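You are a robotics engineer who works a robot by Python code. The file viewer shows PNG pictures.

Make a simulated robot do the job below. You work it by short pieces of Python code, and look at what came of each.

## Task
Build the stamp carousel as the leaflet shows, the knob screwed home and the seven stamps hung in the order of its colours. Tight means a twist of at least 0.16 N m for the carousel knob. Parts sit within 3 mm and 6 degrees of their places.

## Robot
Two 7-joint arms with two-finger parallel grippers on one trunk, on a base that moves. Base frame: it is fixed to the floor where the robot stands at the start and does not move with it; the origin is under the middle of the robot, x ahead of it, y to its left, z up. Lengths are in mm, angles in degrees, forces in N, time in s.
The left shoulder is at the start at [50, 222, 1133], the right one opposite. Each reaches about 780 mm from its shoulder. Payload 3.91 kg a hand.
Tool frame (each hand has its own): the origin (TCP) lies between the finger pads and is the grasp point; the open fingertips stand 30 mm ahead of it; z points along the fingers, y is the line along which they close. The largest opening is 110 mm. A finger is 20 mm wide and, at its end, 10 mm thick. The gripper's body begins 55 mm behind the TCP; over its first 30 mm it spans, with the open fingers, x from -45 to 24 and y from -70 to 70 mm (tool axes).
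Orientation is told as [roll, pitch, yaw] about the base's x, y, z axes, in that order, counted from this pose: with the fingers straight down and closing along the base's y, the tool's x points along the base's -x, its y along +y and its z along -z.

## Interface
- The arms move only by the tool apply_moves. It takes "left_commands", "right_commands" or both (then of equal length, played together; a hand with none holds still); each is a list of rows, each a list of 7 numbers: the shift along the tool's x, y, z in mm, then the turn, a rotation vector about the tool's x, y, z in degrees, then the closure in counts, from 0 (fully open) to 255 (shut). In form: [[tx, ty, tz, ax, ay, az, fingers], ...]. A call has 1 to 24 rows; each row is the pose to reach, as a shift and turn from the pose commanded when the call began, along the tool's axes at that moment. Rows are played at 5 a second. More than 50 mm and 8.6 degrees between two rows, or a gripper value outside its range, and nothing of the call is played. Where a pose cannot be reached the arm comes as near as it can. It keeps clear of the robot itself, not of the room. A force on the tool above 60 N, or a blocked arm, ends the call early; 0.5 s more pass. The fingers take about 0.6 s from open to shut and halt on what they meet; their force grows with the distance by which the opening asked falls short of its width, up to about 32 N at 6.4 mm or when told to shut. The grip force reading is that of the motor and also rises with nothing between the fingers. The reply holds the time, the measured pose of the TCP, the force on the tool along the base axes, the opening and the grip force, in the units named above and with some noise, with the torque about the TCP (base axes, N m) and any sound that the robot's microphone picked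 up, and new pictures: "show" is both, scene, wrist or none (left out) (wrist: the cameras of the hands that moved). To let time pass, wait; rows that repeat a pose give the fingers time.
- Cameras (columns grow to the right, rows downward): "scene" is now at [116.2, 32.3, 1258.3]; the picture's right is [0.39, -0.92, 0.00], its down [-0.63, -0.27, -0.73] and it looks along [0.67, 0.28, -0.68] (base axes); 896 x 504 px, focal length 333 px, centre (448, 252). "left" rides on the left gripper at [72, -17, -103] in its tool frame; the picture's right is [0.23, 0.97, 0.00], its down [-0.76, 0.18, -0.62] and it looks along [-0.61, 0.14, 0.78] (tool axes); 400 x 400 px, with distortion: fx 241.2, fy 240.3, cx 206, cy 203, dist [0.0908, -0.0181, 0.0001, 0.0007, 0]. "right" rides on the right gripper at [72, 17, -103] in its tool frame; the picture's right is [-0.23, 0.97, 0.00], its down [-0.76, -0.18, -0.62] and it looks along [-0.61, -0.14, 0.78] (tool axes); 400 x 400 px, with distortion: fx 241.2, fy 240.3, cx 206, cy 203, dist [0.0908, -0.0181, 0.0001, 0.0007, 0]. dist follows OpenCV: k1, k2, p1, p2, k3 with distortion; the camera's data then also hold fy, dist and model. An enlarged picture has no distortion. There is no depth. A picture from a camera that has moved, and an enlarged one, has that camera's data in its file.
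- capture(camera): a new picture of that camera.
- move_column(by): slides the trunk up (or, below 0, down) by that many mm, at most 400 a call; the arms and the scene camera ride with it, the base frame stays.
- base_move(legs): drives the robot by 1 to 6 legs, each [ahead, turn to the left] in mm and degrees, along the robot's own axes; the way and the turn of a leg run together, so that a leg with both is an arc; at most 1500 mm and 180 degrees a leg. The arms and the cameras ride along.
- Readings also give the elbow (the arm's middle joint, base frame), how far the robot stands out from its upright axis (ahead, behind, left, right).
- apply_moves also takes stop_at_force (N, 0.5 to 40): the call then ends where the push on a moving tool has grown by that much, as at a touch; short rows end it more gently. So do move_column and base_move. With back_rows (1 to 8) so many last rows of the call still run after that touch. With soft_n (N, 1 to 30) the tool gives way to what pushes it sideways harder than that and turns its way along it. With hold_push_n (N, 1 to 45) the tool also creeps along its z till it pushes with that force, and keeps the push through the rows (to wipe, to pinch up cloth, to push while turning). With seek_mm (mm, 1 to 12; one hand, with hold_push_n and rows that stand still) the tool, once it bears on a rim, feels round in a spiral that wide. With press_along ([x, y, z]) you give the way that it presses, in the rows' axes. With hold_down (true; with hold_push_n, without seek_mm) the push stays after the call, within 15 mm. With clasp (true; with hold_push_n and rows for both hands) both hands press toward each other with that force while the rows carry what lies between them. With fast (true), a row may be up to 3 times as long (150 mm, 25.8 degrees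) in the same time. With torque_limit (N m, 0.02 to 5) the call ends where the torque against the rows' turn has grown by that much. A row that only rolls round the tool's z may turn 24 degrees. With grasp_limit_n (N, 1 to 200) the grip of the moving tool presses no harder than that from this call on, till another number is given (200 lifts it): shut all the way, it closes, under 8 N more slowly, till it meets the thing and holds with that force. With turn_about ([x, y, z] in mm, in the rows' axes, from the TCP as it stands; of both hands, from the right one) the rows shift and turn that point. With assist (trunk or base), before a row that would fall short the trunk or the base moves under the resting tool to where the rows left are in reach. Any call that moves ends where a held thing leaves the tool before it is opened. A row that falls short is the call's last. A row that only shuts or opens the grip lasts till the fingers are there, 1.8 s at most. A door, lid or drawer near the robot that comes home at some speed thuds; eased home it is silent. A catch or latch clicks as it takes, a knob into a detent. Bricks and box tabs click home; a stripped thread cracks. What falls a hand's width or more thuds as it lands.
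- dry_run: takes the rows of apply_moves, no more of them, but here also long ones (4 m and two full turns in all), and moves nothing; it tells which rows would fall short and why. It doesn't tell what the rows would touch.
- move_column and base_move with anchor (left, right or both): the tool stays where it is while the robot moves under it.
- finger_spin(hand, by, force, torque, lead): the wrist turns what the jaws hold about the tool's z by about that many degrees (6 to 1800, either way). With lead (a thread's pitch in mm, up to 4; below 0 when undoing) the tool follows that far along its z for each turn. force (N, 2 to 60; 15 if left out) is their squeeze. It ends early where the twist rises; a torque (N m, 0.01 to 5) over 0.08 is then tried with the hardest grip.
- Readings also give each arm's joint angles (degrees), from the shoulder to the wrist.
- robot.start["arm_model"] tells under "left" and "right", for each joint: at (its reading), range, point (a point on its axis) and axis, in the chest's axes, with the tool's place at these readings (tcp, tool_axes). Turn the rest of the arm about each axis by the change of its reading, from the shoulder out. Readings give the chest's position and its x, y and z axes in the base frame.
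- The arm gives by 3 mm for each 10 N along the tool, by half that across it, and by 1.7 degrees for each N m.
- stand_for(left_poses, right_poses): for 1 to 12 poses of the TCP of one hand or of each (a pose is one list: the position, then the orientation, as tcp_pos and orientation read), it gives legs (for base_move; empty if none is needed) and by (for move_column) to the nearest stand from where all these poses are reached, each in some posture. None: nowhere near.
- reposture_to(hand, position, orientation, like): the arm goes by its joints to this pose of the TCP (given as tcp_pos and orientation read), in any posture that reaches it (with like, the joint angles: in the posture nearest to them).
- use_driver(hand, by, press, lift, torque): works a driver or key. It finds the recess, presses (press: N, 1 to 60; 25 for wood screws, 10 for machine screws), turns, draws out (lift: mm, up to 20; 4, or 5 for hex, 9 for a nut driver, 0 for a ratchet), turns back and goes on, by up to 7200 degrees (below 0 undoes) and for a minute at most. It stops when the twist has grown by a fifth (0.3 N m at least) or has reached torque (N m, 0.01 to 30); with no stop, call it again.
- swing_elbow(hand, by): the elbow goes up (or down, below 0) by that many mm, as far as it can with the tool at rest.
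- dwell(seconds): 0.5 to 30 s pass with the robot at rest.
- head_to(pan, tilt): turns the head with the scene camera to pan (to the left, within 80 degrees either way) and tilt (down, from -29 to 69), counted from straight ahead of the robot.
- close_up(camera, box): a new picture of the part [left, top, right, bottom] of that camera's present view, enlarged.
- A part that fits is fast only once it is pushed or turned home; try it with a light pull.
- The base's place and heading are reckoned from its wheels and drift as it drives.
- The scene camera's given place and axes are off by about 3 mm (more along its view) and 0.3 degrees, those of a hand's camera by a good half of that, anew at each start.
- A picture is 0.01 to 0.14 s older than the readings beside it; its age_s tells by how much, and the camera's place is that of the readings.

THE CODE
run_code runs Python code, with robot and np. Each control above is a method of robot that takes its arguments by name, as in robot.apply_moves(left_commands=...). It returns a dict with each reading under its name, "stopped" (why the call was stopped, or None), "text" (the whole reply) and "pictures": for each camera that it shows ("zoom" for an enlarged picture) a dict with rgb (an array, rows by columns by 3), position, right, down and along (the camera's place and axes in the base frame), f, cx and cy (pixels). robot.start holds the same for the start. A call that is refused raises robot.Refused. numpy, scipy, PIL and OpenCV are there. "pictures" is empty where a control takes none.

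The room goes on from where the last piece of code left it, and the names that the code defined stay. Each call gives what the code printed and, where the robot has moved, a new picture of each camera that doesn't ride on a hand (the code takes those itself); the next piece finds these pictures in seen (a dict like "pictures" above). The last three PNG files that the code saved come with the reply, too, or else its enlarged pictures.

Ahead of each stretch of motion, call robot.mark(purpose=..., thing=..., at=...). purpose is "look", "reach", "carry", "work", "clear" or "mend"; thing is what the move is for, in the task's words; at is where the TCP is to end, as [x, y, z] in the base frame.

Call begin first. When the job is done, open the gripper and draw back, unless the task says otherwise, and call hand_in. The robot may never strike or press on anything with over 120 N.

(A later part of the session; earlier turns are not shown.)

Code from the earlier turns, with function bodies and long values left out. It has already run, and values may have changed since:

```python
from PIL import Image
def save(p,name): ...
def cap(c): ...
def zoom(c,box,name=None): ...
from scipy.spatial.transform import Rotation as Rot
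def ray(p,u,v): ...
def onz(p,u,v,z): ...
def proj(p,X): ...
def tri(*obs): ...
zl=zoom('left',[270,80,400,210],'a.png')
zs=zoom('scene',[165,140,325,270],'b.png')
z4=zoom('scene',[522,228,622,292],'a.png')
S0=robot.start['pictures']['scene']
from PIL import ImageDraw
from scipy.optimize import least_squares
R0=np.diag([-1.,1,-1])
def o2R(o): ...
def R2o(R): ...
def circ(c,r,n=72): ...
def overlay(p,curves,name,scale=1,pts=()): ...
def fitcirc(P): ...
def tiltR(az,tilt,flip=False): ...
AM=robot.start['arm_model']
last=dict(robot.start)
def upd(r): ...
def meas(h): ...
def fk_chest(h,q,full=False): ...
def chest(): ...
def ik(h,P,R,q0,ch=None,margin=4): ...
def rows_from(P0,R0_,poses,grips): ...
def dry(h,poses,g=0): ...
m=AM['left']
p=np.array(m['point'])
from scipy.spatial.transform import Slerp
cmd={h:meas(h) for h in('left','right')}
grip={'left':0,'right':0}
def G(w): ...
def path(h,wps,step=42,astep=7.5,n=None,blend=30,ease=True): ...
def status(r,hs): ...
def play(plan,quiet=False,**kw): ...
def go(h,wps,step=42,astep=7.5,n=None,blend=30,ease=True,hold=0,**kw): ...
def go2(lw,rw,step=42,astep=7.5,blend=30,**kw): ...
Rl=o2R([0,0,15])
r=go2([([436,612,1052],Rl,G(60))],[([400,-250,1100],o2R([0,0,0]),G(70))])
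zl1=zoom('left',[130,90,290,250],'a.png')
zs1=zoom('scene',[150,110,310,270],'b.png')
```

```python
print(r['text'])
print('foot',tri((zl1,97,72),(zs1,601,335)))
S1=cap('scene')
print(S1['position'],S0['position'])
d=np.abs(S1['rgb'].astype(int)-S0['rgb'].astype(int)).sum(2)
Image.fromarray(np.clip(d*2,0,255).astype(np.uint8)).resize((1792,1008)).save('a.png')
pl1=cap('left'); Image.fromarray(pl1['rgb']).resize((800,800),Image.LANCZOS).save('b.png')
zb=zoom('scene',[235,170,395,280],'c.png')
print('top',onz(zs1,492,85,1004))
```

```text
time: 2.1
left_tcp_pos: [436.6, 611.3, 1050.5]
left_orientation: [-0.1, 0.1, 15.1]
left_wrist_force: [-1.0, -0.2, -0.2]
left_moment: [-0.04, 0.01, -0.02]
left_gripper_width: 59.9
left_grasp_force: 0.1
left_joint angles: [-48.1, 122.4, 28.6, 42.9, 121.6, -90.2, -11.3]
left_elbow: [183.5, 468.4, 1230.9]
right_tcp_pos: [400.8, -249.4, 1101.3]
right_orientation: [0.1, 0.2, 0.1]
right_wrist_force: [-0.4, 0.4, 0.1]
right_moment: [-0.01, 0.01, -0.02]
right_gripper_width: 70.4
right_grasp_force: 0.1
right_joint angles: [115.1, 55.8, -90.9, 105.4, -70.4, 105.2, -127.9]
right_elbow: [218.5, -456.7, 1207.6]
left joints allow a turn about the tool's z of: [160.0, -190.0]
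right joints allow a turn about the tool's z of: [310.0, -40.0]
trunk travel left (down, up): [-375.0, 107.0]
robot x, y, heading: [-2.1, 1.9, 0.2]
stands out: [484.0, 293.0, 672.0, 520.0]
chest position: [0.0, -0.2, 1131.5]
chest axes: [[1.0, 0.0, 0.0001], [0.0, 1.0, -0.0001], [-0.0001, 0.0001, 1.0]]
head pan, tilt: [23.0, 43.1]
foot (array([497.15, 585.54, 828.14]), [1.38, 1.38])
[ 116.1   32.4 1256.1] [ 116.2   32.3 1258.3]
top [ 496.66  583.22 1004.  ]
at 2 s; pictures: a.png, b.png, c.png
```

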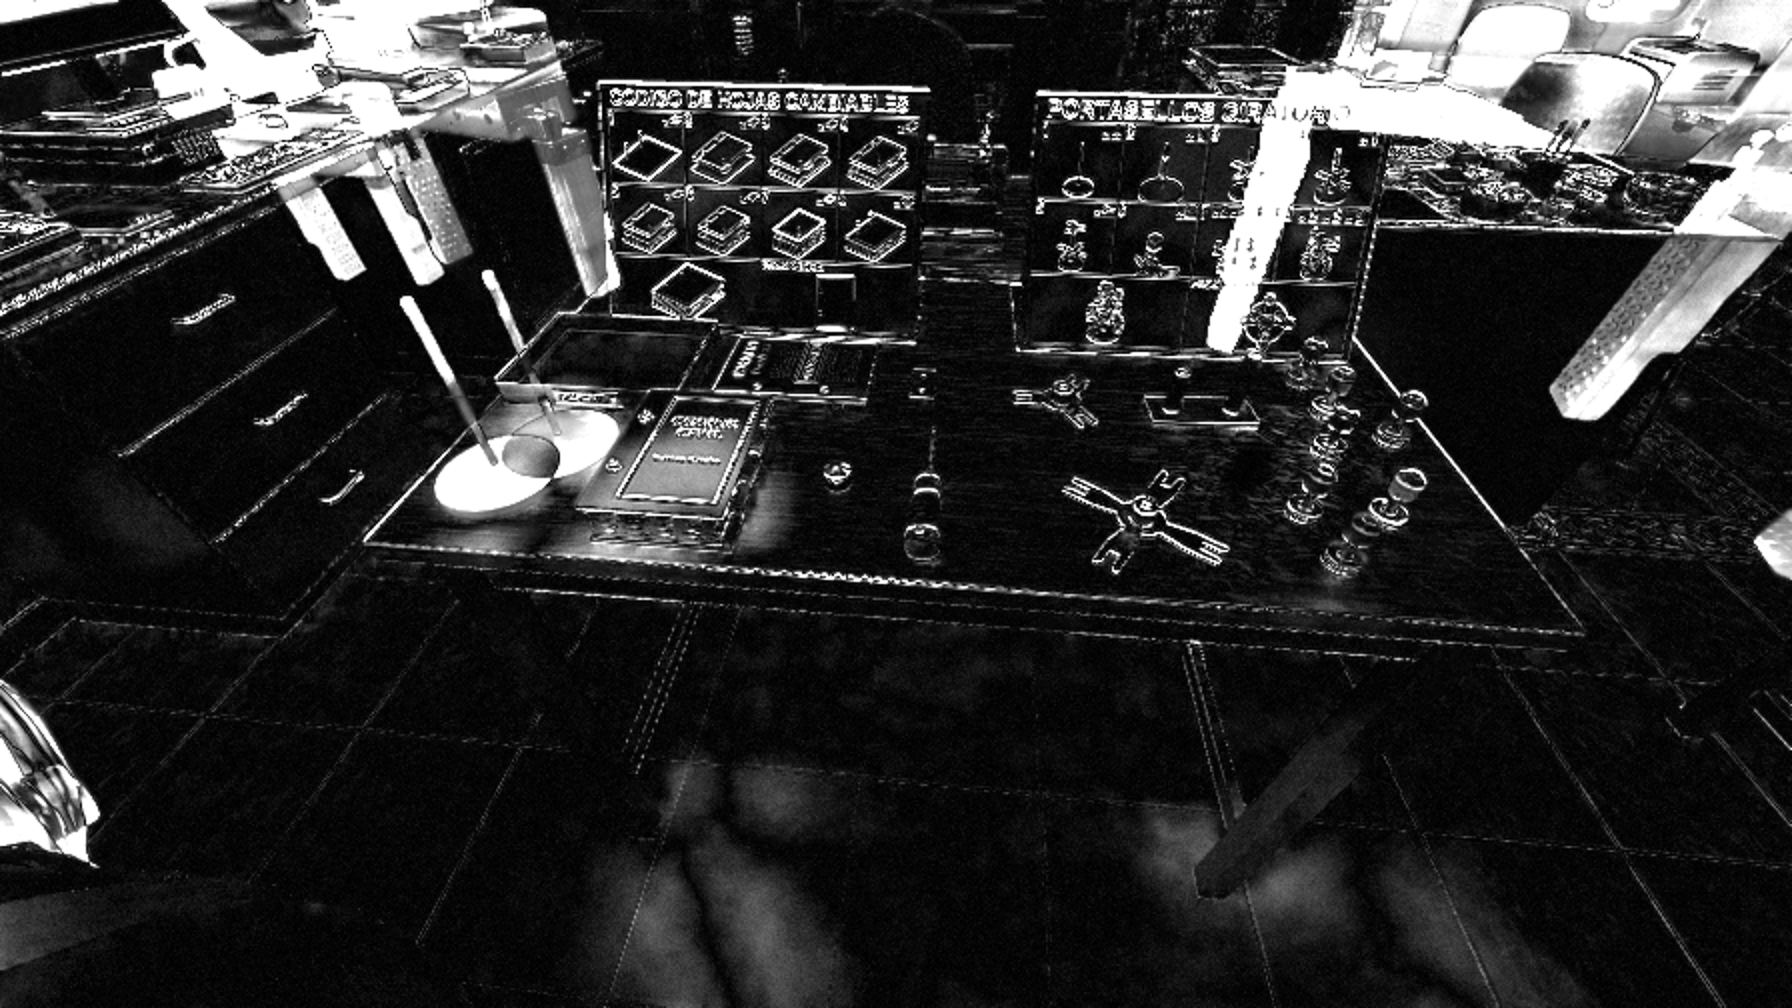

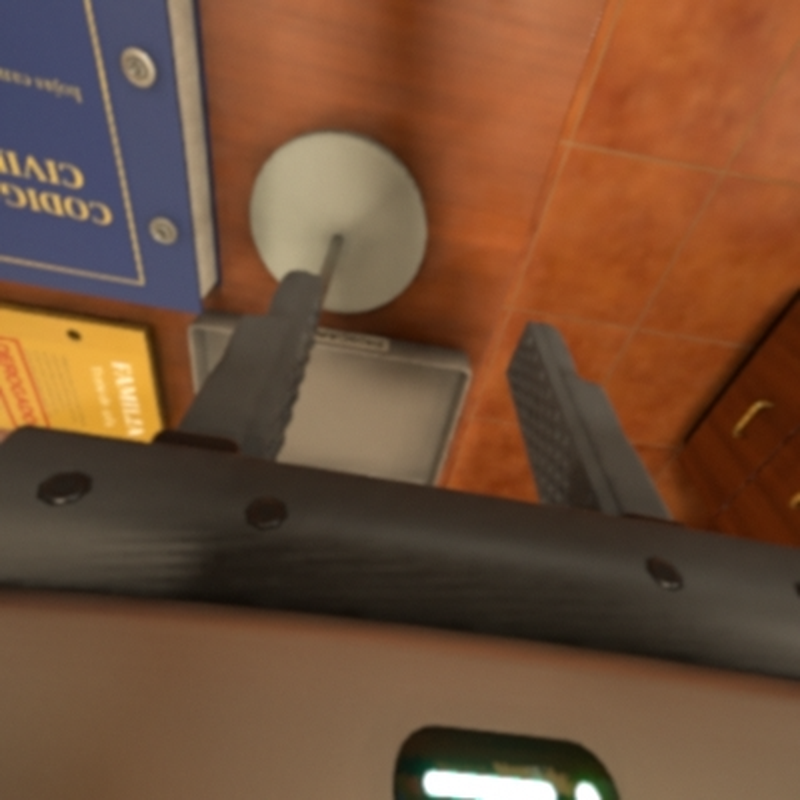

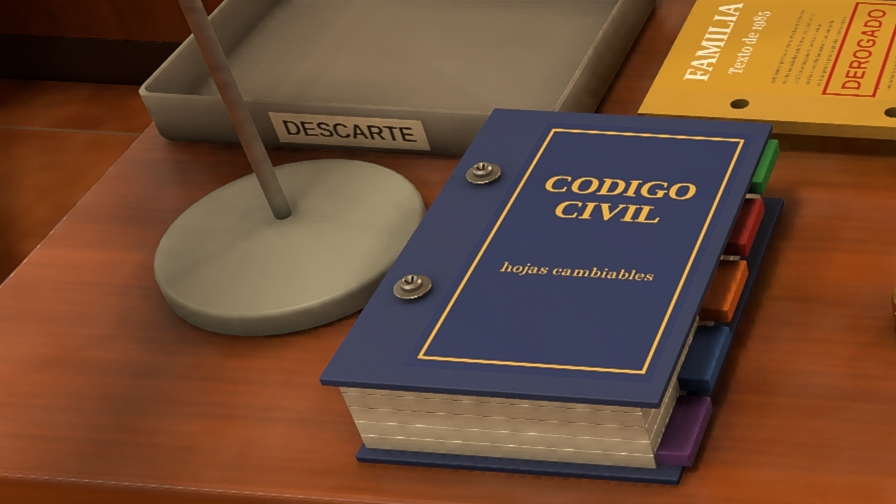

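```python
for yaw,t in ((15,0),(25,12),(25,18)):
    Rg=o2R([0,-t,yaw])
    print(yaw,t,dry('left',[([497,585,1048],Rg),([497,585,975],Rg),([470,560,1075],Rg)]))
    print(ik('left',[497,585,975],Rg,np.array(last['left_joint angles'])),ik('left',[497,585,1048],Rg,np.array(last['left_joint angles'])))
# circle fit of the base in the hand picture
zl2=zoom('left',[115,55,225,165],'a.png')
overlay(zl2,[circ((497,585,818),60),circ((497,585,828),4),circ((497,585,900),4)],'a.png',2)
```

```text
15 0 every row is in reach
(array([-62.  , 138.12,   1.13,  36.74, 160.  , -74.65, -17.85]), np.float64(6.190919939282453)) (array([-62.  , 140.24,   2.7 ,  23.09, 160.  , -88.98, -20.04]), np.float64(2.7648811964779756))
25 12 every row is in reach
(array([-54.48, 121.98,  28.14,  54.78, 121.15, -65.47,   8.6 ]), np.float64(0.00026373429583083553)) (array([-48.03, 124.44,  29.55,  50.24, 120.61, -75.44,   6.95]), np.float64(0.00016496571314286547))
25 18 every row is in reach
(array([-49.24, 117.53,  27.12,  63.26, 113.34, -59.15,  14.19]), np.float64(0.0003247173594112705)) (array([-41.94, 120.  ,  28.06,  59.6 , 114.07, -68.99,  12.16]), np.float64(0.0002858567769150065))
at 2 s; pictures: scene, a.png
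```

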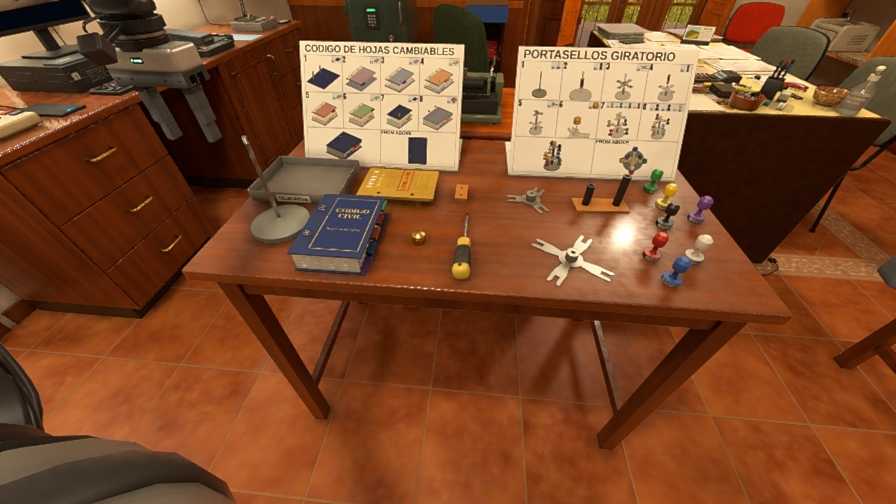

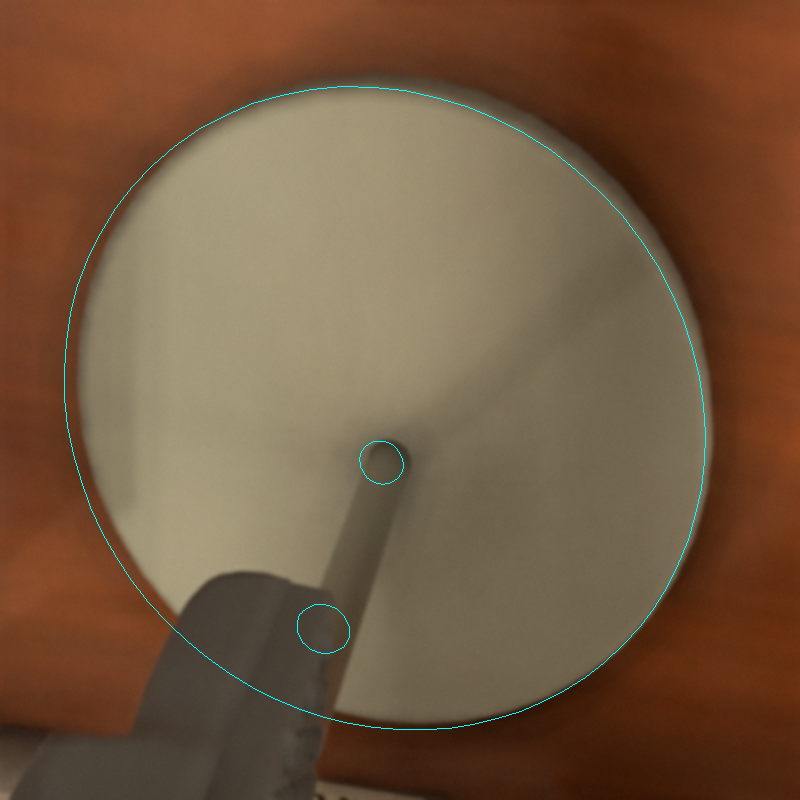

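```python
robot.mark(purpose='reach',thing='carousel stand (base with post)',at=[496,586,972])
Rg=o2R([0,-12,25])
r=go('left',[([493,585,1048],Rg,G(50)),([496.5,586,972],Rg,G(45))],step=30,blend=15)
zl3=zoom('left',[140,110,280,250],'a.png')
zs3=zoom('scene',[200,100,330,250],'b.png')
P,R=meas('left')
overlay(zl3,[np.array([[496.5,586,828],[496.5,586,1004]])],'a.png',2,pts=[P])
```

```text
t 4.0 stopped: None
  left [497.7, 585.0, 969.5] [0.2, -12.1, 25.0] F [-0.4, -0.1, -0.4] M [0.0, 0.01, -0.06] w 44.9 gf 0.1 q [-55.6, 121.6, 29.6, 54.9, 119.9, -65.3, 9.2]
  > left joints allow a turn about the tool's z of: [180.0, -180.0]
at 4 s; pictures: scene, b.png, a.png
```

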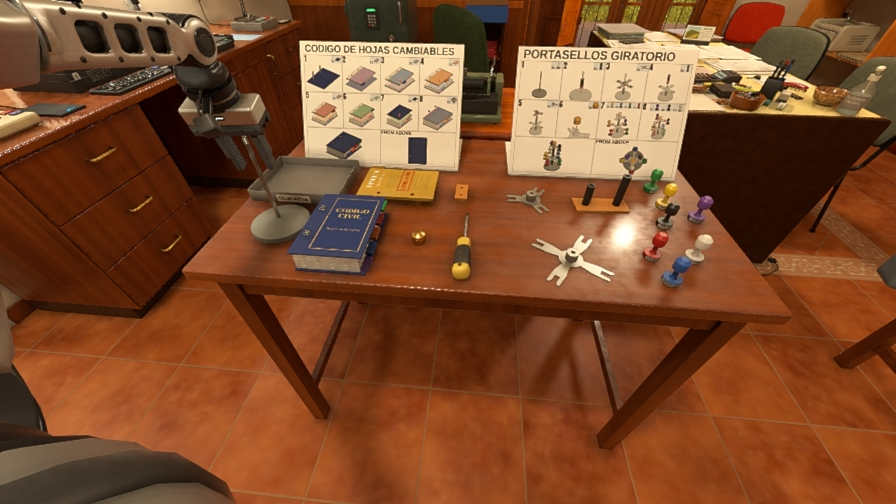

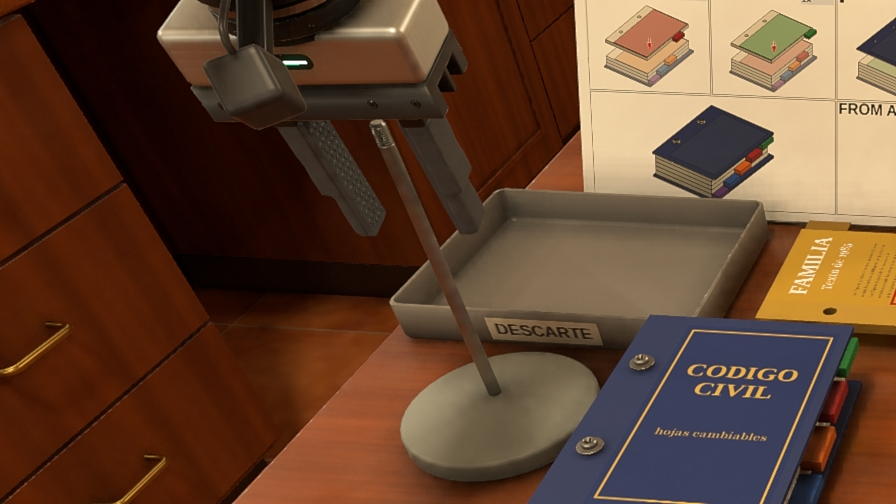

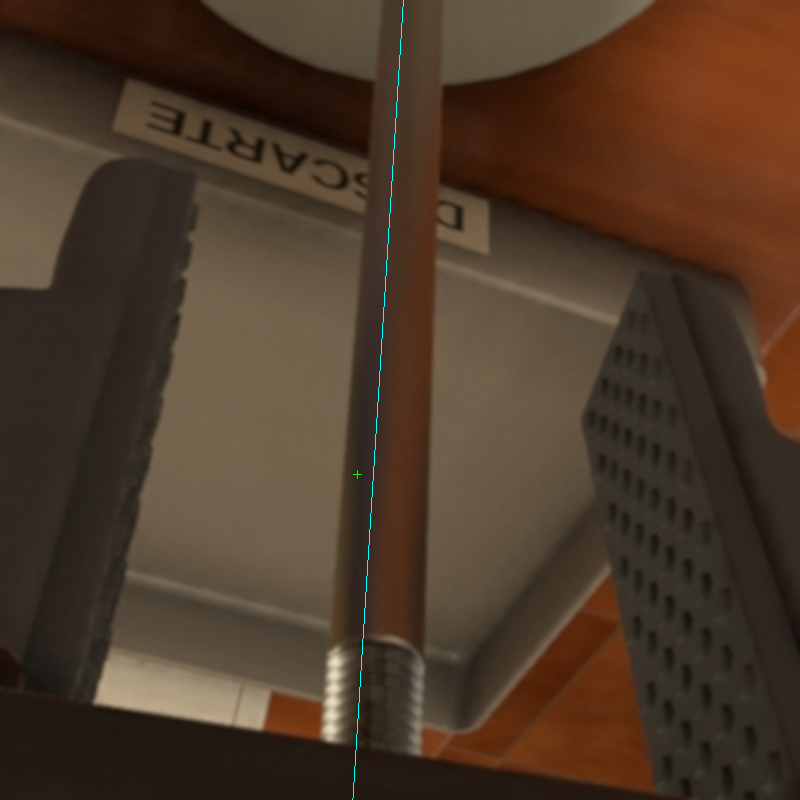

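```python
c=robot.capture(camera='left'); print(c.keys()); print(c['text'])
P,R=cmd['left']
r=go('left',[(P+R[:,1]*1.5,R,255)],n=1,hold=3)
robot.mark(purpose='carry',thing='carousel stand (base with post)',at=[470,555,1070])
P,R=cmd['left']
r=go('left',[(P+[0,0,70],R,255),(P+[-25,-25,100],R,255)],step=25,blend=20)
zs3=zoom('scene',[180,60,340,250],'b.png')
```

```text
dict_keys(['stopped', 'text', 'taken', 'pictures'])
taken
t 4.8 stopped: None
  left [498.0, 583.2, 969.6] [-0.1, -12.2, 25.0] F [1.6, -3.8, -0.2] M [0.0, -0.07, 0.02] w 7.7 gf 32.1 q [-55.5, 121.4, 29.7, 55.1, 120.0, -65.1, 9.1]
  > left joints allow a turn about the tool's z of: [180.0, -180.0]
t 7.2 stopped: None
  left [471.2, 561.7, 1069.1] [0.2, -11.9, 25.0] F [-0.2, 0.3, -13.3] M [-0.02, -0.01, 0.01] w 7.7 gf 31.8 q [-35.1, 119.9, 26.6, 64.3, 113.6, -78.4, 15.4]
  > left joints allow a turn about the tool's z of: [190.0, -170.0]
at 7 s; pictures: scene, b.png
```

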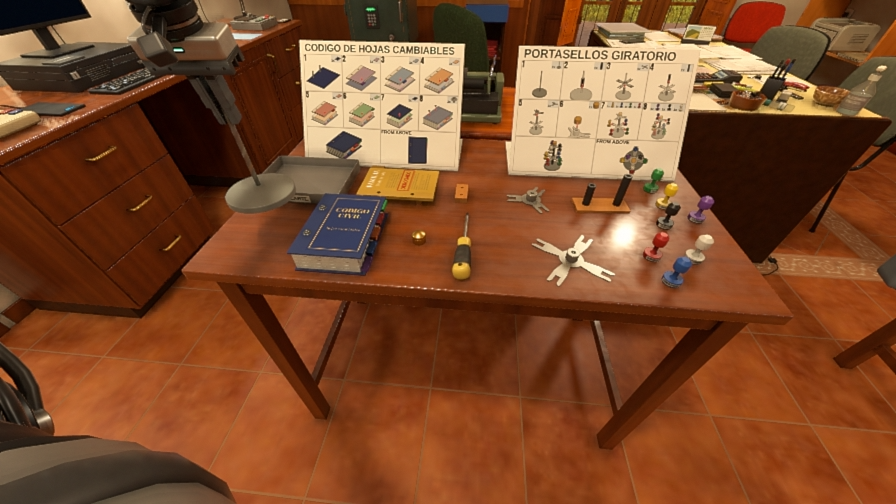

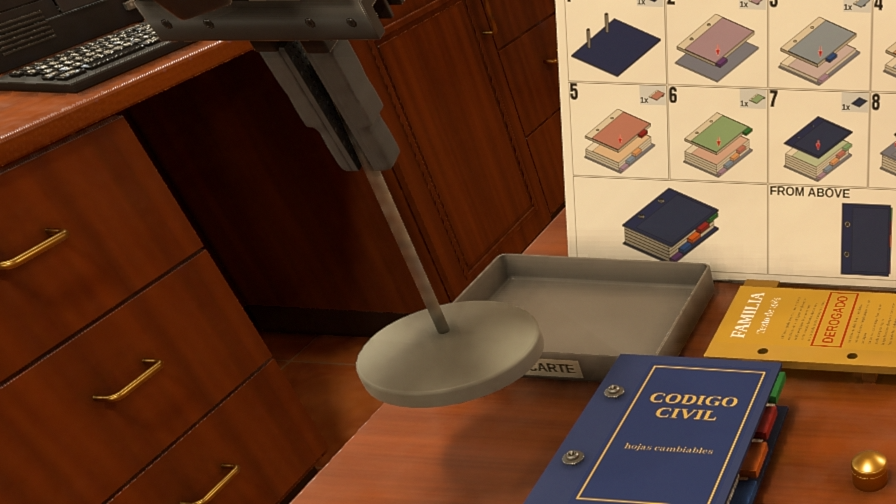

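```python
robot.mark(purpose='carry',thing='carousel stand (base with post)',at=[578,101,970])
r=upd(robot.base_move(legs=[[255,17.2]]))
status(r,['left','right']); print(r['robot x, y, heading'],r['stands out'],r['chest position'])
cmd={h:meas(h) for h in('left','right')}
r=upd(robot.head_to(pan=-10,tilt=52))
status(r,['left','right'])
S2=r['pictures']['scene']; print({k:v for k,v in S2.items() if k!='rgb'})
```

```text
t 9.3 stopped: None
  left [539.9, 711.2, 1069.6] [0.2, -11.8, 42.0] F [-0.1, -0.3, -15.2] M [-0.02, 0.0, -0.02] w 7.7 gf 31.8 q [-35.2, 119.9, 26.7, 64.4, 113.6, -78.4, 15.5]
  right [709.1, -82.5, 1099.5] [-0.1, 0.2, 17.0] F [-0.2, 0.4, -1.2] M [-0.02, 0.0, 0.0] w 70.4 gf 0.0 q [115.1, 55.8, -90.8, 105.5, -70.4, 105.2, -127.8]
[253.3, 40.1, 16.9] [507.0, 293.0, 617.0, 518.0] [253.8, 38.1, 1131.4]
t 10.7 stopped: None
  left [540.2, 711.2, 1069.8] [0.1, -11.8, 42.0] F [-0.6, 1.2, -14.5] M [-0.04, 0.02, 0.0] w 7.7 gf 32.4 q [-35.2, 119.9, 26.7, 64.4, 113.6, -78.4, 15.4]
  right [709.6, -82.4, 1099.4] [-0.1, 0.2, 17.0] F [0.2, -0.2, 0.1] M [0.0, 0.02, 0.0] w 70.4 gf 0.0 q [115.1, 55.8, -90.9, 105.5, -70.4, 105.2, -127.8]
{'position': array([ 366.6,   59.7, 1243.8]), 'right': array([ 0.12, -0.99,  0.  ]), 'down': array([-0.78, -0.1 , -0.62]), 'along': array([ 0.61,  0.07, -0.79]), 'f': 332.7, 'cx': 448.0, 'cy': 252.0, 'age_s': 0.053}
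at 11 s; pictures: scene
```

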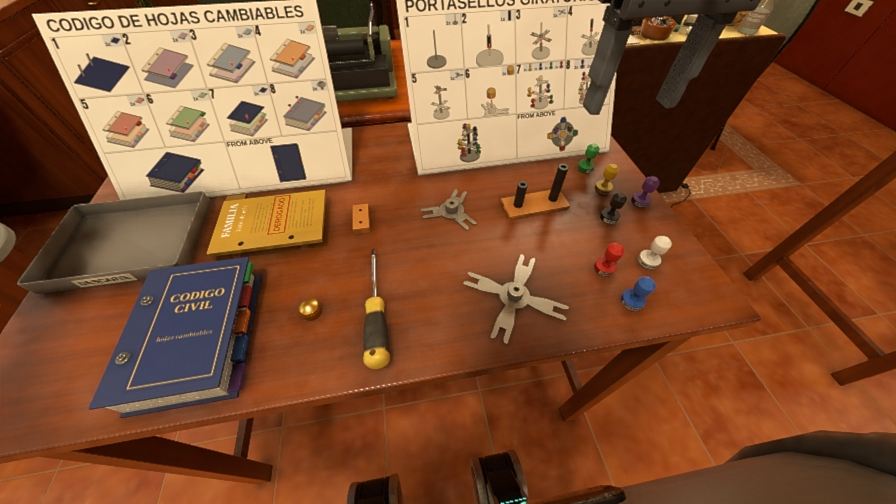

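```python
za=zoom('scene',[350,235,580,385],'a.png')
zA=zoom('scene',[505,108,625,158],'b.png')
zB=zoom('scene',[420,115,520,170],'c.png')
```

```text
at 11 s; pictures: a.png, b.png, c.png
```

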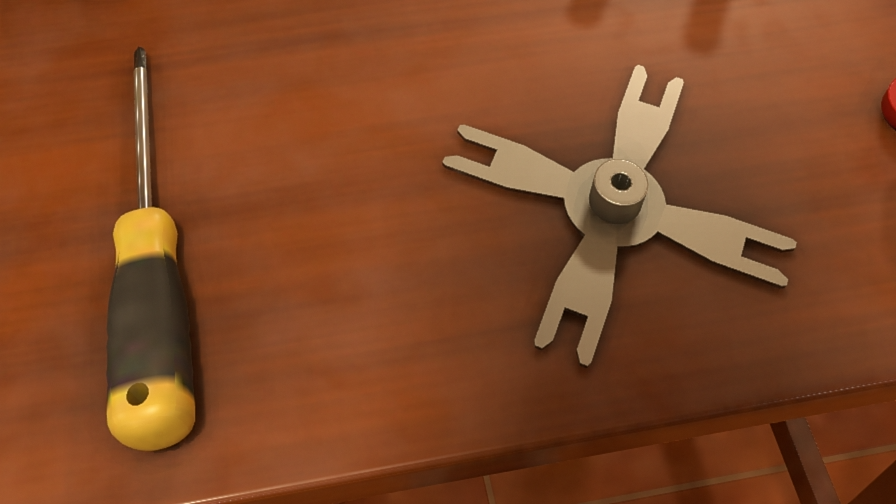

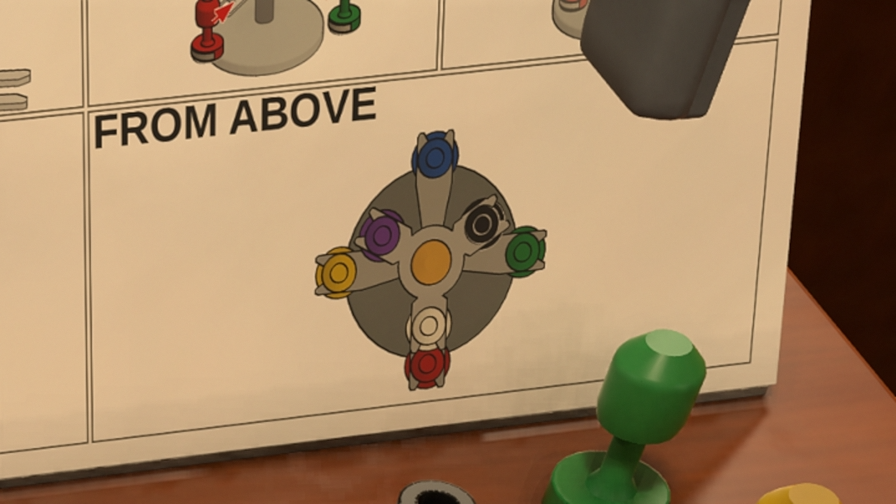

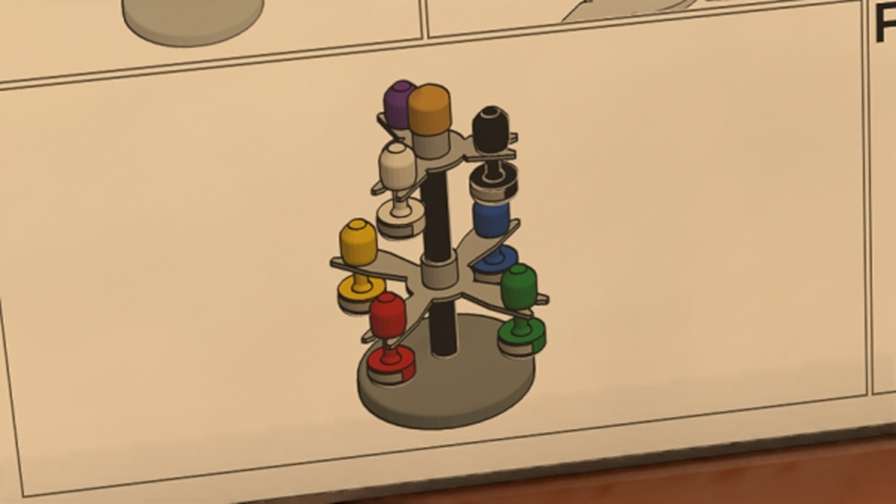

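```python
hd=np.radians(17.0); W=np.array([np.cos(hd),np.sin(hd),0]); U=np.array([-np.sin(hd),np.cos(hd),0])
def wu(P): return np.array([P@W,P@U,P[2]])
def xy(w,u,z): return W*w+U*u+np.array([0,0,z])
T=807
for n,uv,z in [('tipA',(460,128),T+3),('tipB',(445,161),T+3),('tipC',(541,343),T+3),('hub',(621,181),T+19),('sd handle R',(196,405),T+15),('sd handle R2',(186,310),T+15),('sd R3',(177,230),T+13),('sdtip',(141,50),T+10),('edge',(300,488),T),('edge2',(850,386),T)]:
    p=onz(za,*uv,z); print(n,p,wu(p))
print(tri((za,621,181),(z4,455,197)),tri((za,460,128),(z4,168,92)),tri((za,794,243),(z4,776,371)))
for w,u in [(582,-68)]:
    c=xy(w,u,T); print(c)
    overlay(za,[circ(c,60),circ(c,80)],'a.png')
Rp=o2R([0,-12,0]); c=xy(582,-68,970)
print(dry('left',[(xy(640,250,1070),o2R([0,-12,20])),(c+[0,0,100],Rp),(c,Rp)],255))
```

```text
tipA [665.65  63.5  810.  ] [ 655.13 -133.89  810.  ]
tipB [646.51  68.77 810.  ] [ 638.36 -123.25  810.  ]
tipC [563.28  21.36 810.  ] [ 544.91 -144.26  810.  ]
hub [635.44  -8.83 826.  ] [ 605.09 -194.23  826.  ]
sd handle R [516.03 153.28 822.  ] [538.3   -4.29 822.  ]
sd handle R2 [554.17 166.39 822.  ] [578.61  -2.9  822.  ]
sd R3 [590.83 179.45 820.  ] [617.48  -1.14 820.  ]
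sdtip [687.33 221.55 817.  ] [722.07  10.91 817.  ]
edge [494.63 109.86 807.  ] [505.13 -39.56 807.  ]
edge2 [ 561.69 -103.43  807.  ] [ 506.91 -263.13  807.  ]
(array([638.8 ,  -8.43, 820.17]), [1.36, 1.36]) (array([669.  ,  65.17, 804.71]), [1.64, 1.64]) (array([627.1 , -87.77, 802.96]), [0.86, 0.86])
[576.45 105.13 807.  ]
left hand would fall short: row 2, 3 (row 2: joint 2 at its end (1 is at the shoulder); short by 107.0 mm and 7.0 degrees; another posture of the arm reaches the last pose; with assist the robot looks for a place from which the rows are in reach)
at 11 s; pictures: scene, a.png
```

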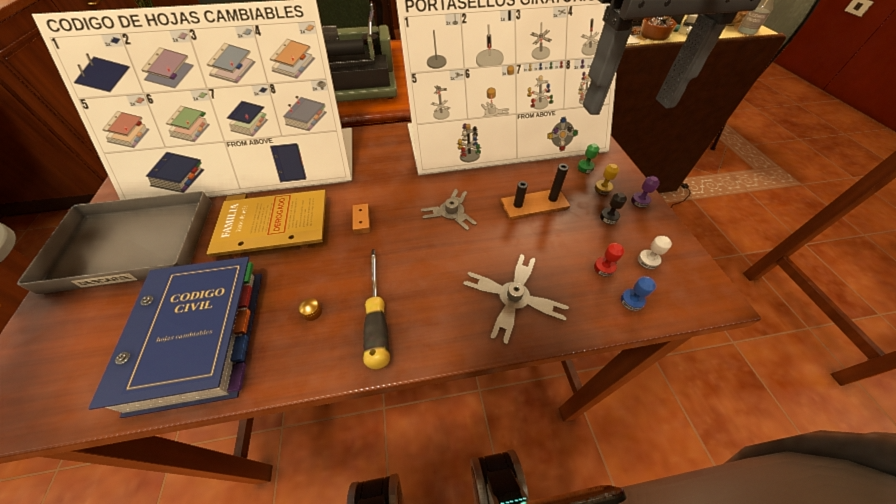

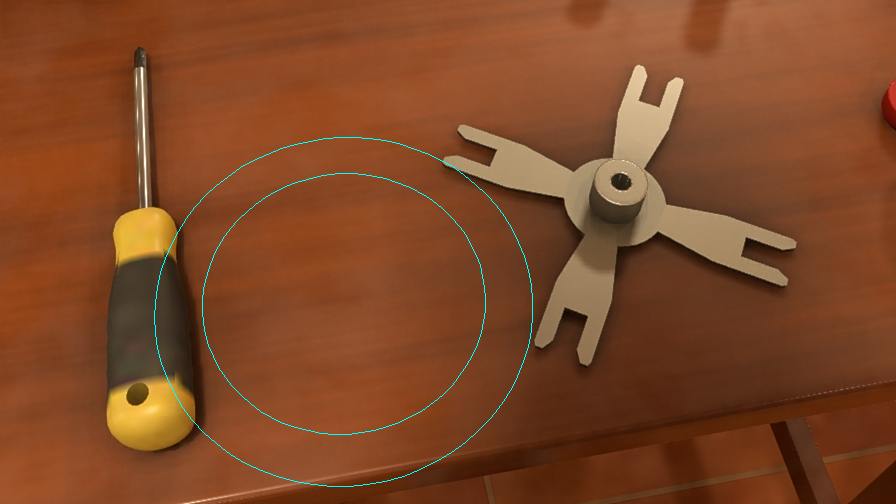

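```python
def fk(h,q):
    c,A=chest(); p,r=fk_chest(h,q); return c+A@p,A@r
q0=np.array(last['left_joint angles']); P,R=fk('left',q0); print(P,R2o(R),meas('left')[0])
Pm,Rm=meas('left'); down_t=Rm.T@np.array([0,0,-1.])
def sweep(qa,qb,n=21):
    out=[]
    for s in np.linspace(0,1,n):
        P,R=fk('left',qa+(qb-qa)*s); d=R@down_t
        out.append([*wu(P),np.degrees(np.arccos(np.clip(-d[2],-1,1)))])
    return np.array(out)
res=[]
for (w,u) in [(580,-76),(600,50),(600,150),(600,250),(600,350),(560,300),(560,400)]:
  for yaw in (-20,20):
    for j1,j2,j3 in [(60,20,-40),(90,30,-70),(115,50,-95),(80,60,-70)]:
        q,e=ik('left',xy(w,u,1070),o2R([0,-12,yaw]),np.array([j1,j2,j3,100,70,-90,50.]))
        if e<1:
            sw=sweep(q0,q); res.append((sw[:,3].max(),sw[:,2].min(),w,u,yaw,q))
res.sort(key=lambda x:x[0])
for x in res[:25]: print(np.array(x[:5]),x[5])
print([ (round(x[0]),x[4],x[5]) for x in res if x[3]==-76])
```

```text
[ 540.65  711.29 1070.23] [  0.09 -11.89  42.  ] [ 540.2  711.2 1069.8]
[   2.03 1070.03  560.    400.    -20.  ] [ 63.94 103.99 -43.42 114.4  109.19 -95.26 -21.1 ]
[   2.61 1070.02  560.    400.     20.  ] [ 72.53 102.46 -48.8  119.75 100.8  -97.75  23.11]
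[   4.2  1067.89  560.    400.    -20.  ] [  91.66   99.85  -65.88  114.41  105.11 -102.1   -18.96]
[   4.22 1067.88  560.    400.     20.  ] [  90.32  100.11  -63.7   119.76   98.57 -101.98   23.84]
[   4.72 1066.48  560.    400.    -20.  ] [  97.49   99.46  -70.9   114.41  104.51 -103.15  -18.68]
[   4.77 1066.32  560.    400.     20.  ] [  96.36   99.66  -68.95  119.76   97.97 -103.13   24.02]
[   6.7 1059.4  600.   350.   -20. ] [  61.43   88.5   -35.24  115.07  102.76 -102.01   -7.92]
[   6.74 1059.6   560.    400.    -20.  ] [ 118.65   98.87  -89.51  114.4   102.58 -106.55  -17.83]
[   7.04 1058.32  560.    400.     20.  ] [ 119.7    98.94  -89.66  119.75   95.95 -107.02   24.51]
[   7.61 1055.94  600.    350.     20.  ] [  61.25   86.89  -33.67  119.74   95.45 -104.89   35.35]
[   7.68 1066.53  560.    300.    -20.  ] [ 65.89  91.46 -37.31 128.18 108.21 -99.72   3.44]
[   8.14 1052.6   600.    350.    -20.  ] [  87.55   89.01  -61.86  115.07  103.19 -101.25   -8.1 ]
[   8.51 1050.9   600.    350.    -20.  ] [  92.43   89.05  -66.8   115.07  103.24 -101.16   -8.12]
[   8.96 1049.24  600.    350.     20.  ] [  88.1    88.01  -61.49  119.74   96.31 -103.24   35.18]
[   9.32 1047.63  600.    350.     20.  ] [  92.82   88.09  -66.32  119.74   96.41 -103.06   35.16]
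[   9.34 1061.01  560.    300.    -20.  ] [  89.77   91.01  -60.84  128.18  107.93 -100.38    3.66]
[   9.77 1059.51  560.    300.    -20.  ] [  94.89   90.96  -65.91  128.18  107.89 -100.47    3.69]
[   9.78 1061.73  560.    300.     20.  ] [  63.53   87.52  -32.48  132.12  101.35 -105.56   48.16]
[  10.83 1040.78  600.    350.    -20.  ] [ 117.53   89.13  -92.18  115.07  103.47 -100.75   -8.22]
[  11.07 1056.47  560.    300.     20.  ] [  90.11   88.44  -59.67  132.12  101.81 -104.25   47.88]
[  11.43 1055.17  560.    300.     20.  ] [  94.89   88.51  -64.53  132.12  101.87 -104.11   47.85]
[  11.64 1037.62  600.    350.     20.  ] [ 118.     88.24  -91.99  119.74   96.84 -102.22   35.06]
[  12.13 1051.26  560.    300.    -20.  ] [ 119.73   90.88  -90.54  128.18  107.72 -100.87    3.82]
[  13.75 1046.81  560.    300.     20.  ] [ 120.08   88.65  -90.02  132.12  102.09 -103.46   47.71]
[  14.87 1032.94  600.    250.    -20.  ] [  87.02   76.13  -58.72  125.11  103.36 -101.75   14.24]
[(43, -20, array([  87.77,    6.66,  -62.97,  111.66,   86.23, -111.  ,   64.55])), (44, -20, array([  95.62,   10.03,  -70.15,  111.66,   91.93, -102.28,   64.69])), (44, -20, array([  96.79,   10.44,  -71.22,  111.66,   92.73, -101.02,   64.64])), (47, -20, array([109.77,  13.33, -83.22, 111.66, 101.33, -87.71,  62.99])), (48, 20, array([  95.49,    4.64,  -70.18,  108.56,   89.94, -111.  ,  105.71])), (49, 20, array([  99.31,    5.89,  -73.54,  108.56,   92.75, -106.88,  105.61])), (49, 20, array([ 102.25,    6.69,  -76.14,  108.56,   94.84, -103.76,  105.39])), (52, 20, array([114.6 ,   8.49, -87.12, 108.56, 103.39, -91.16, 103.35]))]
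at 11 s; pictures: none, as the robot has not moved
```

```python
res=[]
for w in (560,590,620,650):
  for u in (330,370,410):
    for yaw in (-10,15,40):
      for z in (1075,1100):
        q,e=ik('left',xy(w,u,z),o2R([0,-12,yaw]),np.array([85,85,-60,115,100,-100,20.]))
        if e<1:
            sw=sweep(q0,q,11); res.append((sw[:,3].max(),sw[:,2].min(),sw[:,0].max(),w,u,z,yaw,q))
res.sort(key=lambda x:x[0])
for x in [x for x in res if x[7][1]<89][:12]: print(np.array(x[:7]),x[7])
```

```text
[   6.73 1055.24  724.99  620.    410.   1075.    -10.  ] [  85.19   88.76  -59.75  103.63   98.47 -102.86  -10.08]
[   6.84 1054.07  724.99  620.    410.   1075.     15.  ] [  85.43   88.81  -59.7   107.05   94.07 -103.05   16.67]
[   7.77 1049.04  724.99  620.    410.   1075.     40.  ] [  85.86   87.19  -59.85  108.94   89.64 -106.06   43.43]
[   8.33 1067.39  724.99  620.    410.   1100.    -10.  ] [  88.04   86.22  -57.44  101.26   98.57 -108.12   -9.4 ]
[   8.34 1050.57  724.99  620.    370.   1075.    -10.  ] [  85.54   86.48  -59.39  109.66   99.41 -102.62   -1.82]
[   8.4  1041.4   724.99  650.    410.   1075.    -10.  ] [  85.66   82.87  -60.11   97.73   95.46 -103.6   -10.81]
[   8.45 1066.14  724.99  620.    410.   1100.     15.  ] [  88.46   86.26  -57.6   104.66   94.37 -108.32   16.93]
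[   8.49 1040.06  724.99  650.    410.   1075.     15.  ] [  86.11   83.    -60.5   101.2    91.09 -103.67   15.89]
[   8.71 1048.33  724.99  620.    370.   1075.     15.  ] [  86.08   86.    -59.51  112.68   94.98 -103.68   25.05]
[   8.93 1057.35  724.99  590.    330.   1075.    -10.  ] [  86.41   88.57  -58.49  120.33  103.12 -101.99    7.35]
[   9.35 1034.81  724.99  650.    410.   1075.     40.  ] [  86.77   81.51  -61.08  103.01   86.66 -106.47   42.42]
[   9.47 1060.3   724.99  620.    410.   1100.     40.  ] [  90.71   84.77  -59.79  106.54   90.21 -111.     43.27]
at 11 s; pictures: none, as the robot has not moved
```

```python
Pt=xy(615,405,1082); ot=[0,-12,10]
q,e=ik('left',Pt,o2R(ot),np.array([85,88,-60,107,94,-103,15.])); print(q,e,sweep(q0,q,11))
robot.mark(purpose='carry',thing='carousel stand (base with post)',at=[577,97,970])
r=upd(robot.reposture_to(hand='left',position=[float(x) for x in Pt],orientation=ot,like=[float(x) for x in q]))
status(r,['left']); cmd['left']=(Pt,o2R(ot))
c=xy(580,-76,970); print(c)
for yaw in (-20,-35):
    Rp=o2R([0,-12,yaw])
    print(dry('left',[(xy(590,100,1070),o2R([0,-12,-5])),(c+[0,0,80],Rp),(c,Rp)],255))
zs3=zoom('scene',[0,100,300,400],'b.png')
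```

```text
[  86.12   88.98  -58.88  107.53   95.76 -104.18   12.51] 1.0332839107801743e-05 [[ 724.99  522.14 1070.23    0.  ]
 [ 689.61  539.26 1086.11    0.38]
 [ 657.14  548.65 1091.37    0.52]
 [ 630.5   549.96 1088.47    1.96]
 [ 611.47  543.4  1080.62    3.79]
 [ 600.52  529.72 1071.27    5.54]
 [ 596.86  510.11 1063.55    6.79]
 [ 598.75  486.1  1059.85    7.13]
 [ 603.92  459.4  1061.57    6.24]
 [ 610.02  431.81 1069.11    3.92]
 [ 615.02  405.03 1082.02    0.2 ]]
t 15.9 stopped: None
  left [468.6, 566.5, 1081.9] [-0.2, -11.7, 10.0] F [0.4, -0.5, -14.6] M [0.0, 0.04, 0.04] w 7.7 gf 32.2 q [60.5, 88.3, -33.0, 107.6, 95.1, -105.0, 12.8]
[576.88  96.9  970.  ]
every row is in reach
every row is in reach
at 16 s; pictures: scene, b.png
```

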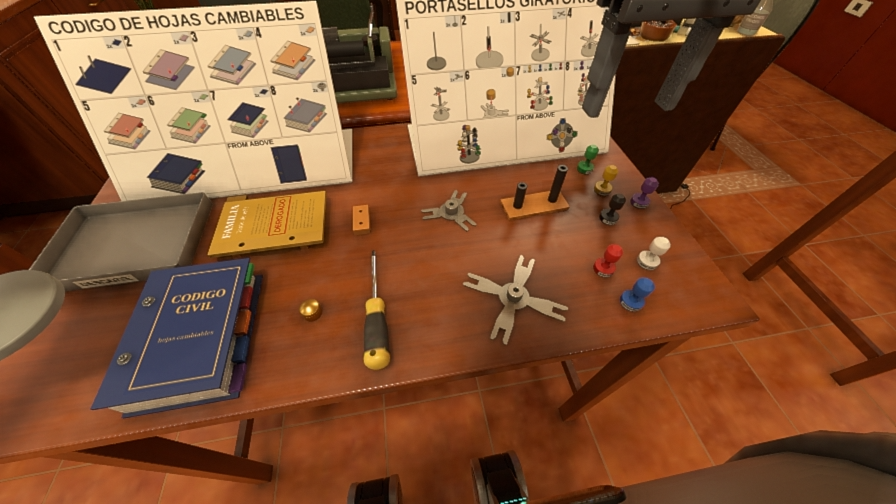

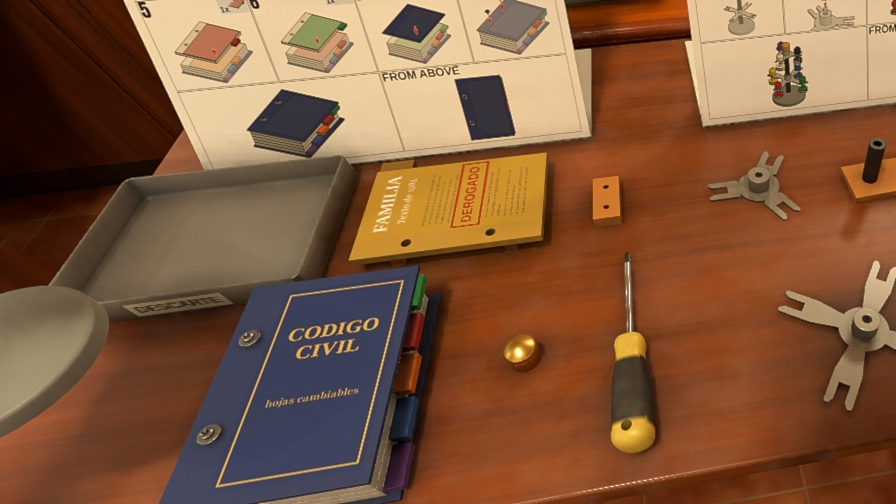

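```python
Rp=o2R([0,-12,-20]); c=xy(580,-76,970)
r=go('left',[(xy(595,150,1070),o2R([0,-12,-5]),255),(c+[0,0,60],Rp,255),(c+[0,0,22],Rp,255)],step=40,blend=25)
za2=zoom('scene',[330,200,580,400],'a.png')
zl4=zoom('left',[60,0,330,200],'b.png')
```

```text
t 19.5 stopped: None
  left [576.9, 95.0, 993.0] [-0.2, -11.9, -19.9] F [-0.6, 0.2, -14.0] M [0.02, -0.02, 0.0] w 7.7 gf 31.9 q [89.9, 12.4, -81.3, 116.3, 82.8, -93.0, 66.1]
  > left joints allow a turn about the tool's z of: [230.0, -110.0]
at 20 s; pictures: scene, a.png, b.png
```

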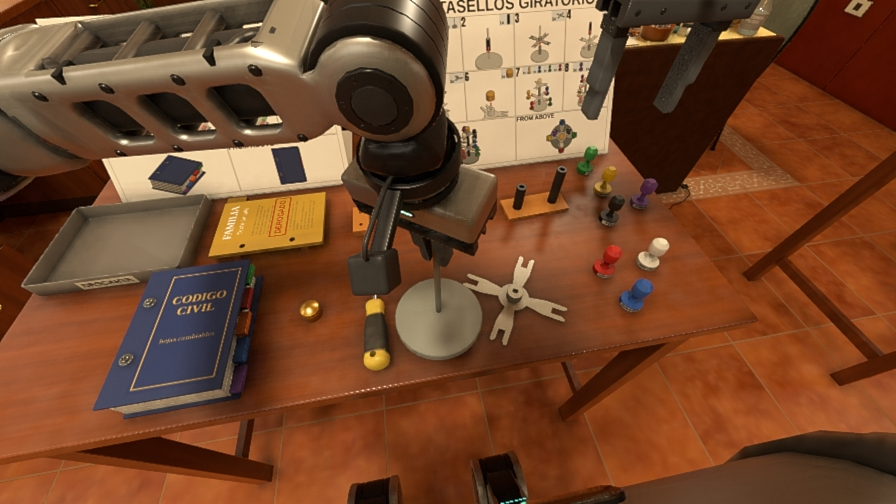

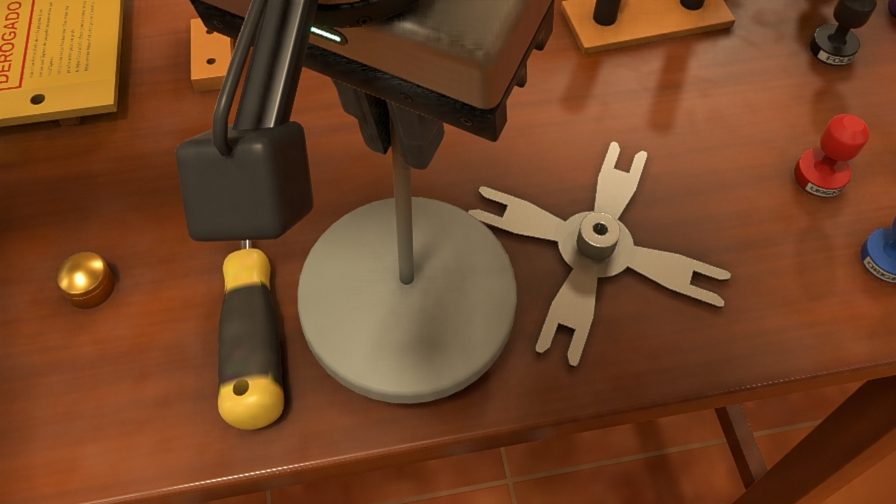

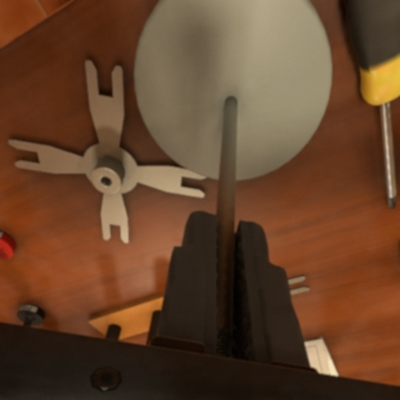

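```python
X,e=tri((za2,406,279),(zl4,231,102)); print('foot',X,e,wu(X))
print('tcp',wu(meas('left')[0]))
```

```text
foot [572.65  97.07 855.6 ] [0.56, 0.56] [576.01 -74.6  855.6 ]
tcp [579.47 -77.82 993.  ]
at 20 s; pictures: none, as the robot has not moved
```

```python
P,R=cmd['left']
r=go('left',[(P+[2,0,-28],R,255)],n=7,stop_at_force=10)
za2=zoom('scene',[330,200,580,400],'a.png')
```

```text
t 21.7 stopped: stopped in row 7 (left hand): the force on the tool changed by as much as was asked; the commanded pose now lies on the row's line, as far along as the tool got
  left [578.7, 96.1, 970.4] [-0.2, -11.9, -19.9] F [-0.6, 0.7, -11.8] M [0.0, 0.04, -0.05] w 7.7 gf 31.8 q [87.5, 12.6, -83.8, 116.4, 79.4, -91.3, 66.0]
  > left joints allow a turn about the tool's z of: [240.0, -110.0]
  > stopped in row 7 (left hand): the force on the tool changed by as much as was asked; the commanded pose now lies on the row's line, as far along as the tool got
at 22 s; pictures: scene, a.png
```

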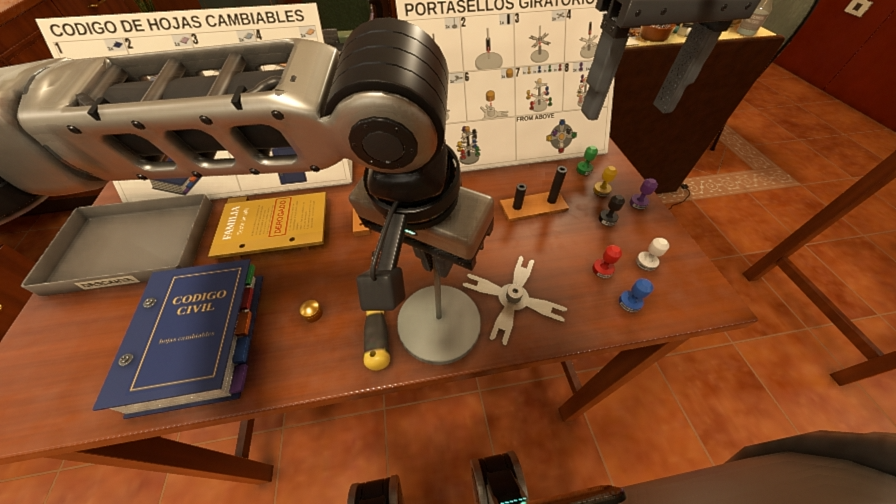

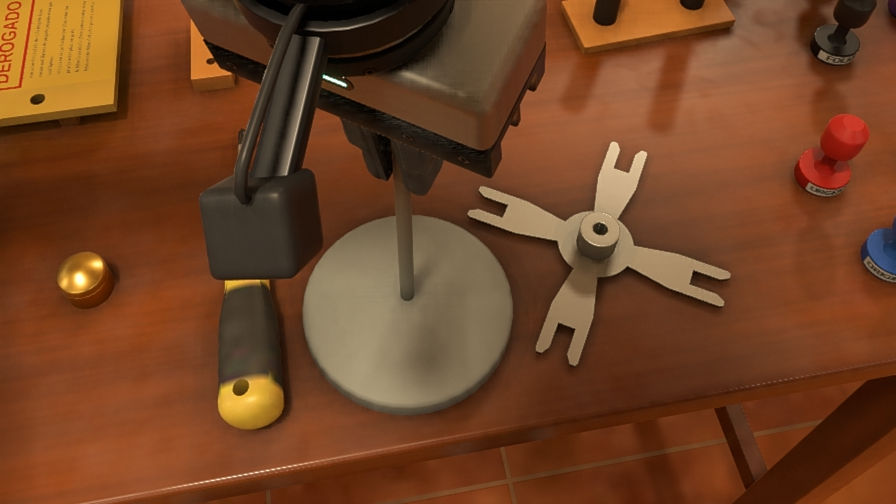

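```python
zsl=zoom('scene',[490,152,600,222],'a.png')
qr=np.array(last['right_joint angles'])
def TR(yaw_rel,tilt): return o2R([0,-tilt,17+yaw_rel])
def tcp_for(Gp,R,off): return np.array(Gp,float)-R[:,2]*off
for name,Gp,tilt,yaws in [('sleeveS',xy(783,-252,852),42,(-20,0,20,40)),('post hi',xy(578,-76,1075),42,(0,20,40,60,80)),('post lo',xy(578,-76,870),42,(0,20,40,60,80)),('star4',xy(605,-194,818),42,(-20,0,20,40,60))]:
    for y in yaws:
        R=TR(y,tilt); q,e=ik('right',tcp_for(Gp,R,20),R,qr); print(name,y,q,round(e,1))
```

```text
sleeveS -20 [  81.29   43.39 -104.2   108.47 -146.43   76.07  -80.05] 0.0
sleeveS 0 [  77.92   52.74 -100.49  111.51 -147.76   59.38 -100.67] 0.0
sleeveS 20 [  77.09   59.16  -98.98  109.02 -136.3    41.03 -128.67] 0.0
sleeveS 40 [ 105.34   53.28 -136.32  101.4   -96.55   13.37 -168.  ] 0.0
post hi 0 [118.39  18.46 -84.95 138.07 -98.24 100.01 -61.67] 0.0
post hi 20 [121.42  29.4  -87.54 140.   -98.35  83.03 -85.17] 13.9
post hi 40 [ 126.28   41.84  -95.73  140.    -92.95   61.71 -114.41] 17.6
post hi 60 [ 117.95   52.33  -93.02  140.    -86.18   53.   -145.59] 2.9
post hi 80 [  61.95   32.32  -33.41  134.    -90.01   94.91 -168.  ] 11.9
post lo 0 [  90.66    9.35 -118.68  136.78 -142.02   99.44  -46.12] 0.0
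post lo 20 [  71.36   27.67 -105.51  140.   -160.     92.84  -84.64] 11.2
post lo 40 [  83.78   38.42 -115.06  140.   -157.32   62.97  -99.09] 16.2
post lo 60 [  70.74   52.09  -99.34  139.5  -142.89   48.73 -138.73] 0.0
post lo 80 [  97.21   48.34 -124.27  131.49 -115.18   23.8  -168.  ] 0.0
star4 -20 [  71.04   35.34 -114.29  135.06 -160.    103.93  -53.42] 0.0
star4 0 [  98.26   27.6  -143.    139.48 -160.     81.06  -45.43] 10.2
star4 20 [ -12.36   36.62  -18.68  139.9  -160.     71.04 -159.95] 14.8
star4 40 [  57.99   71.56  -98.45  136.59 -160.     39.74 -128.39] 0.0
star4 60 [  83.15   71.58 -121.25  129.12 -126.71   21.52 -168.  ] 0.0
at 22 s; pictures: a.png
```

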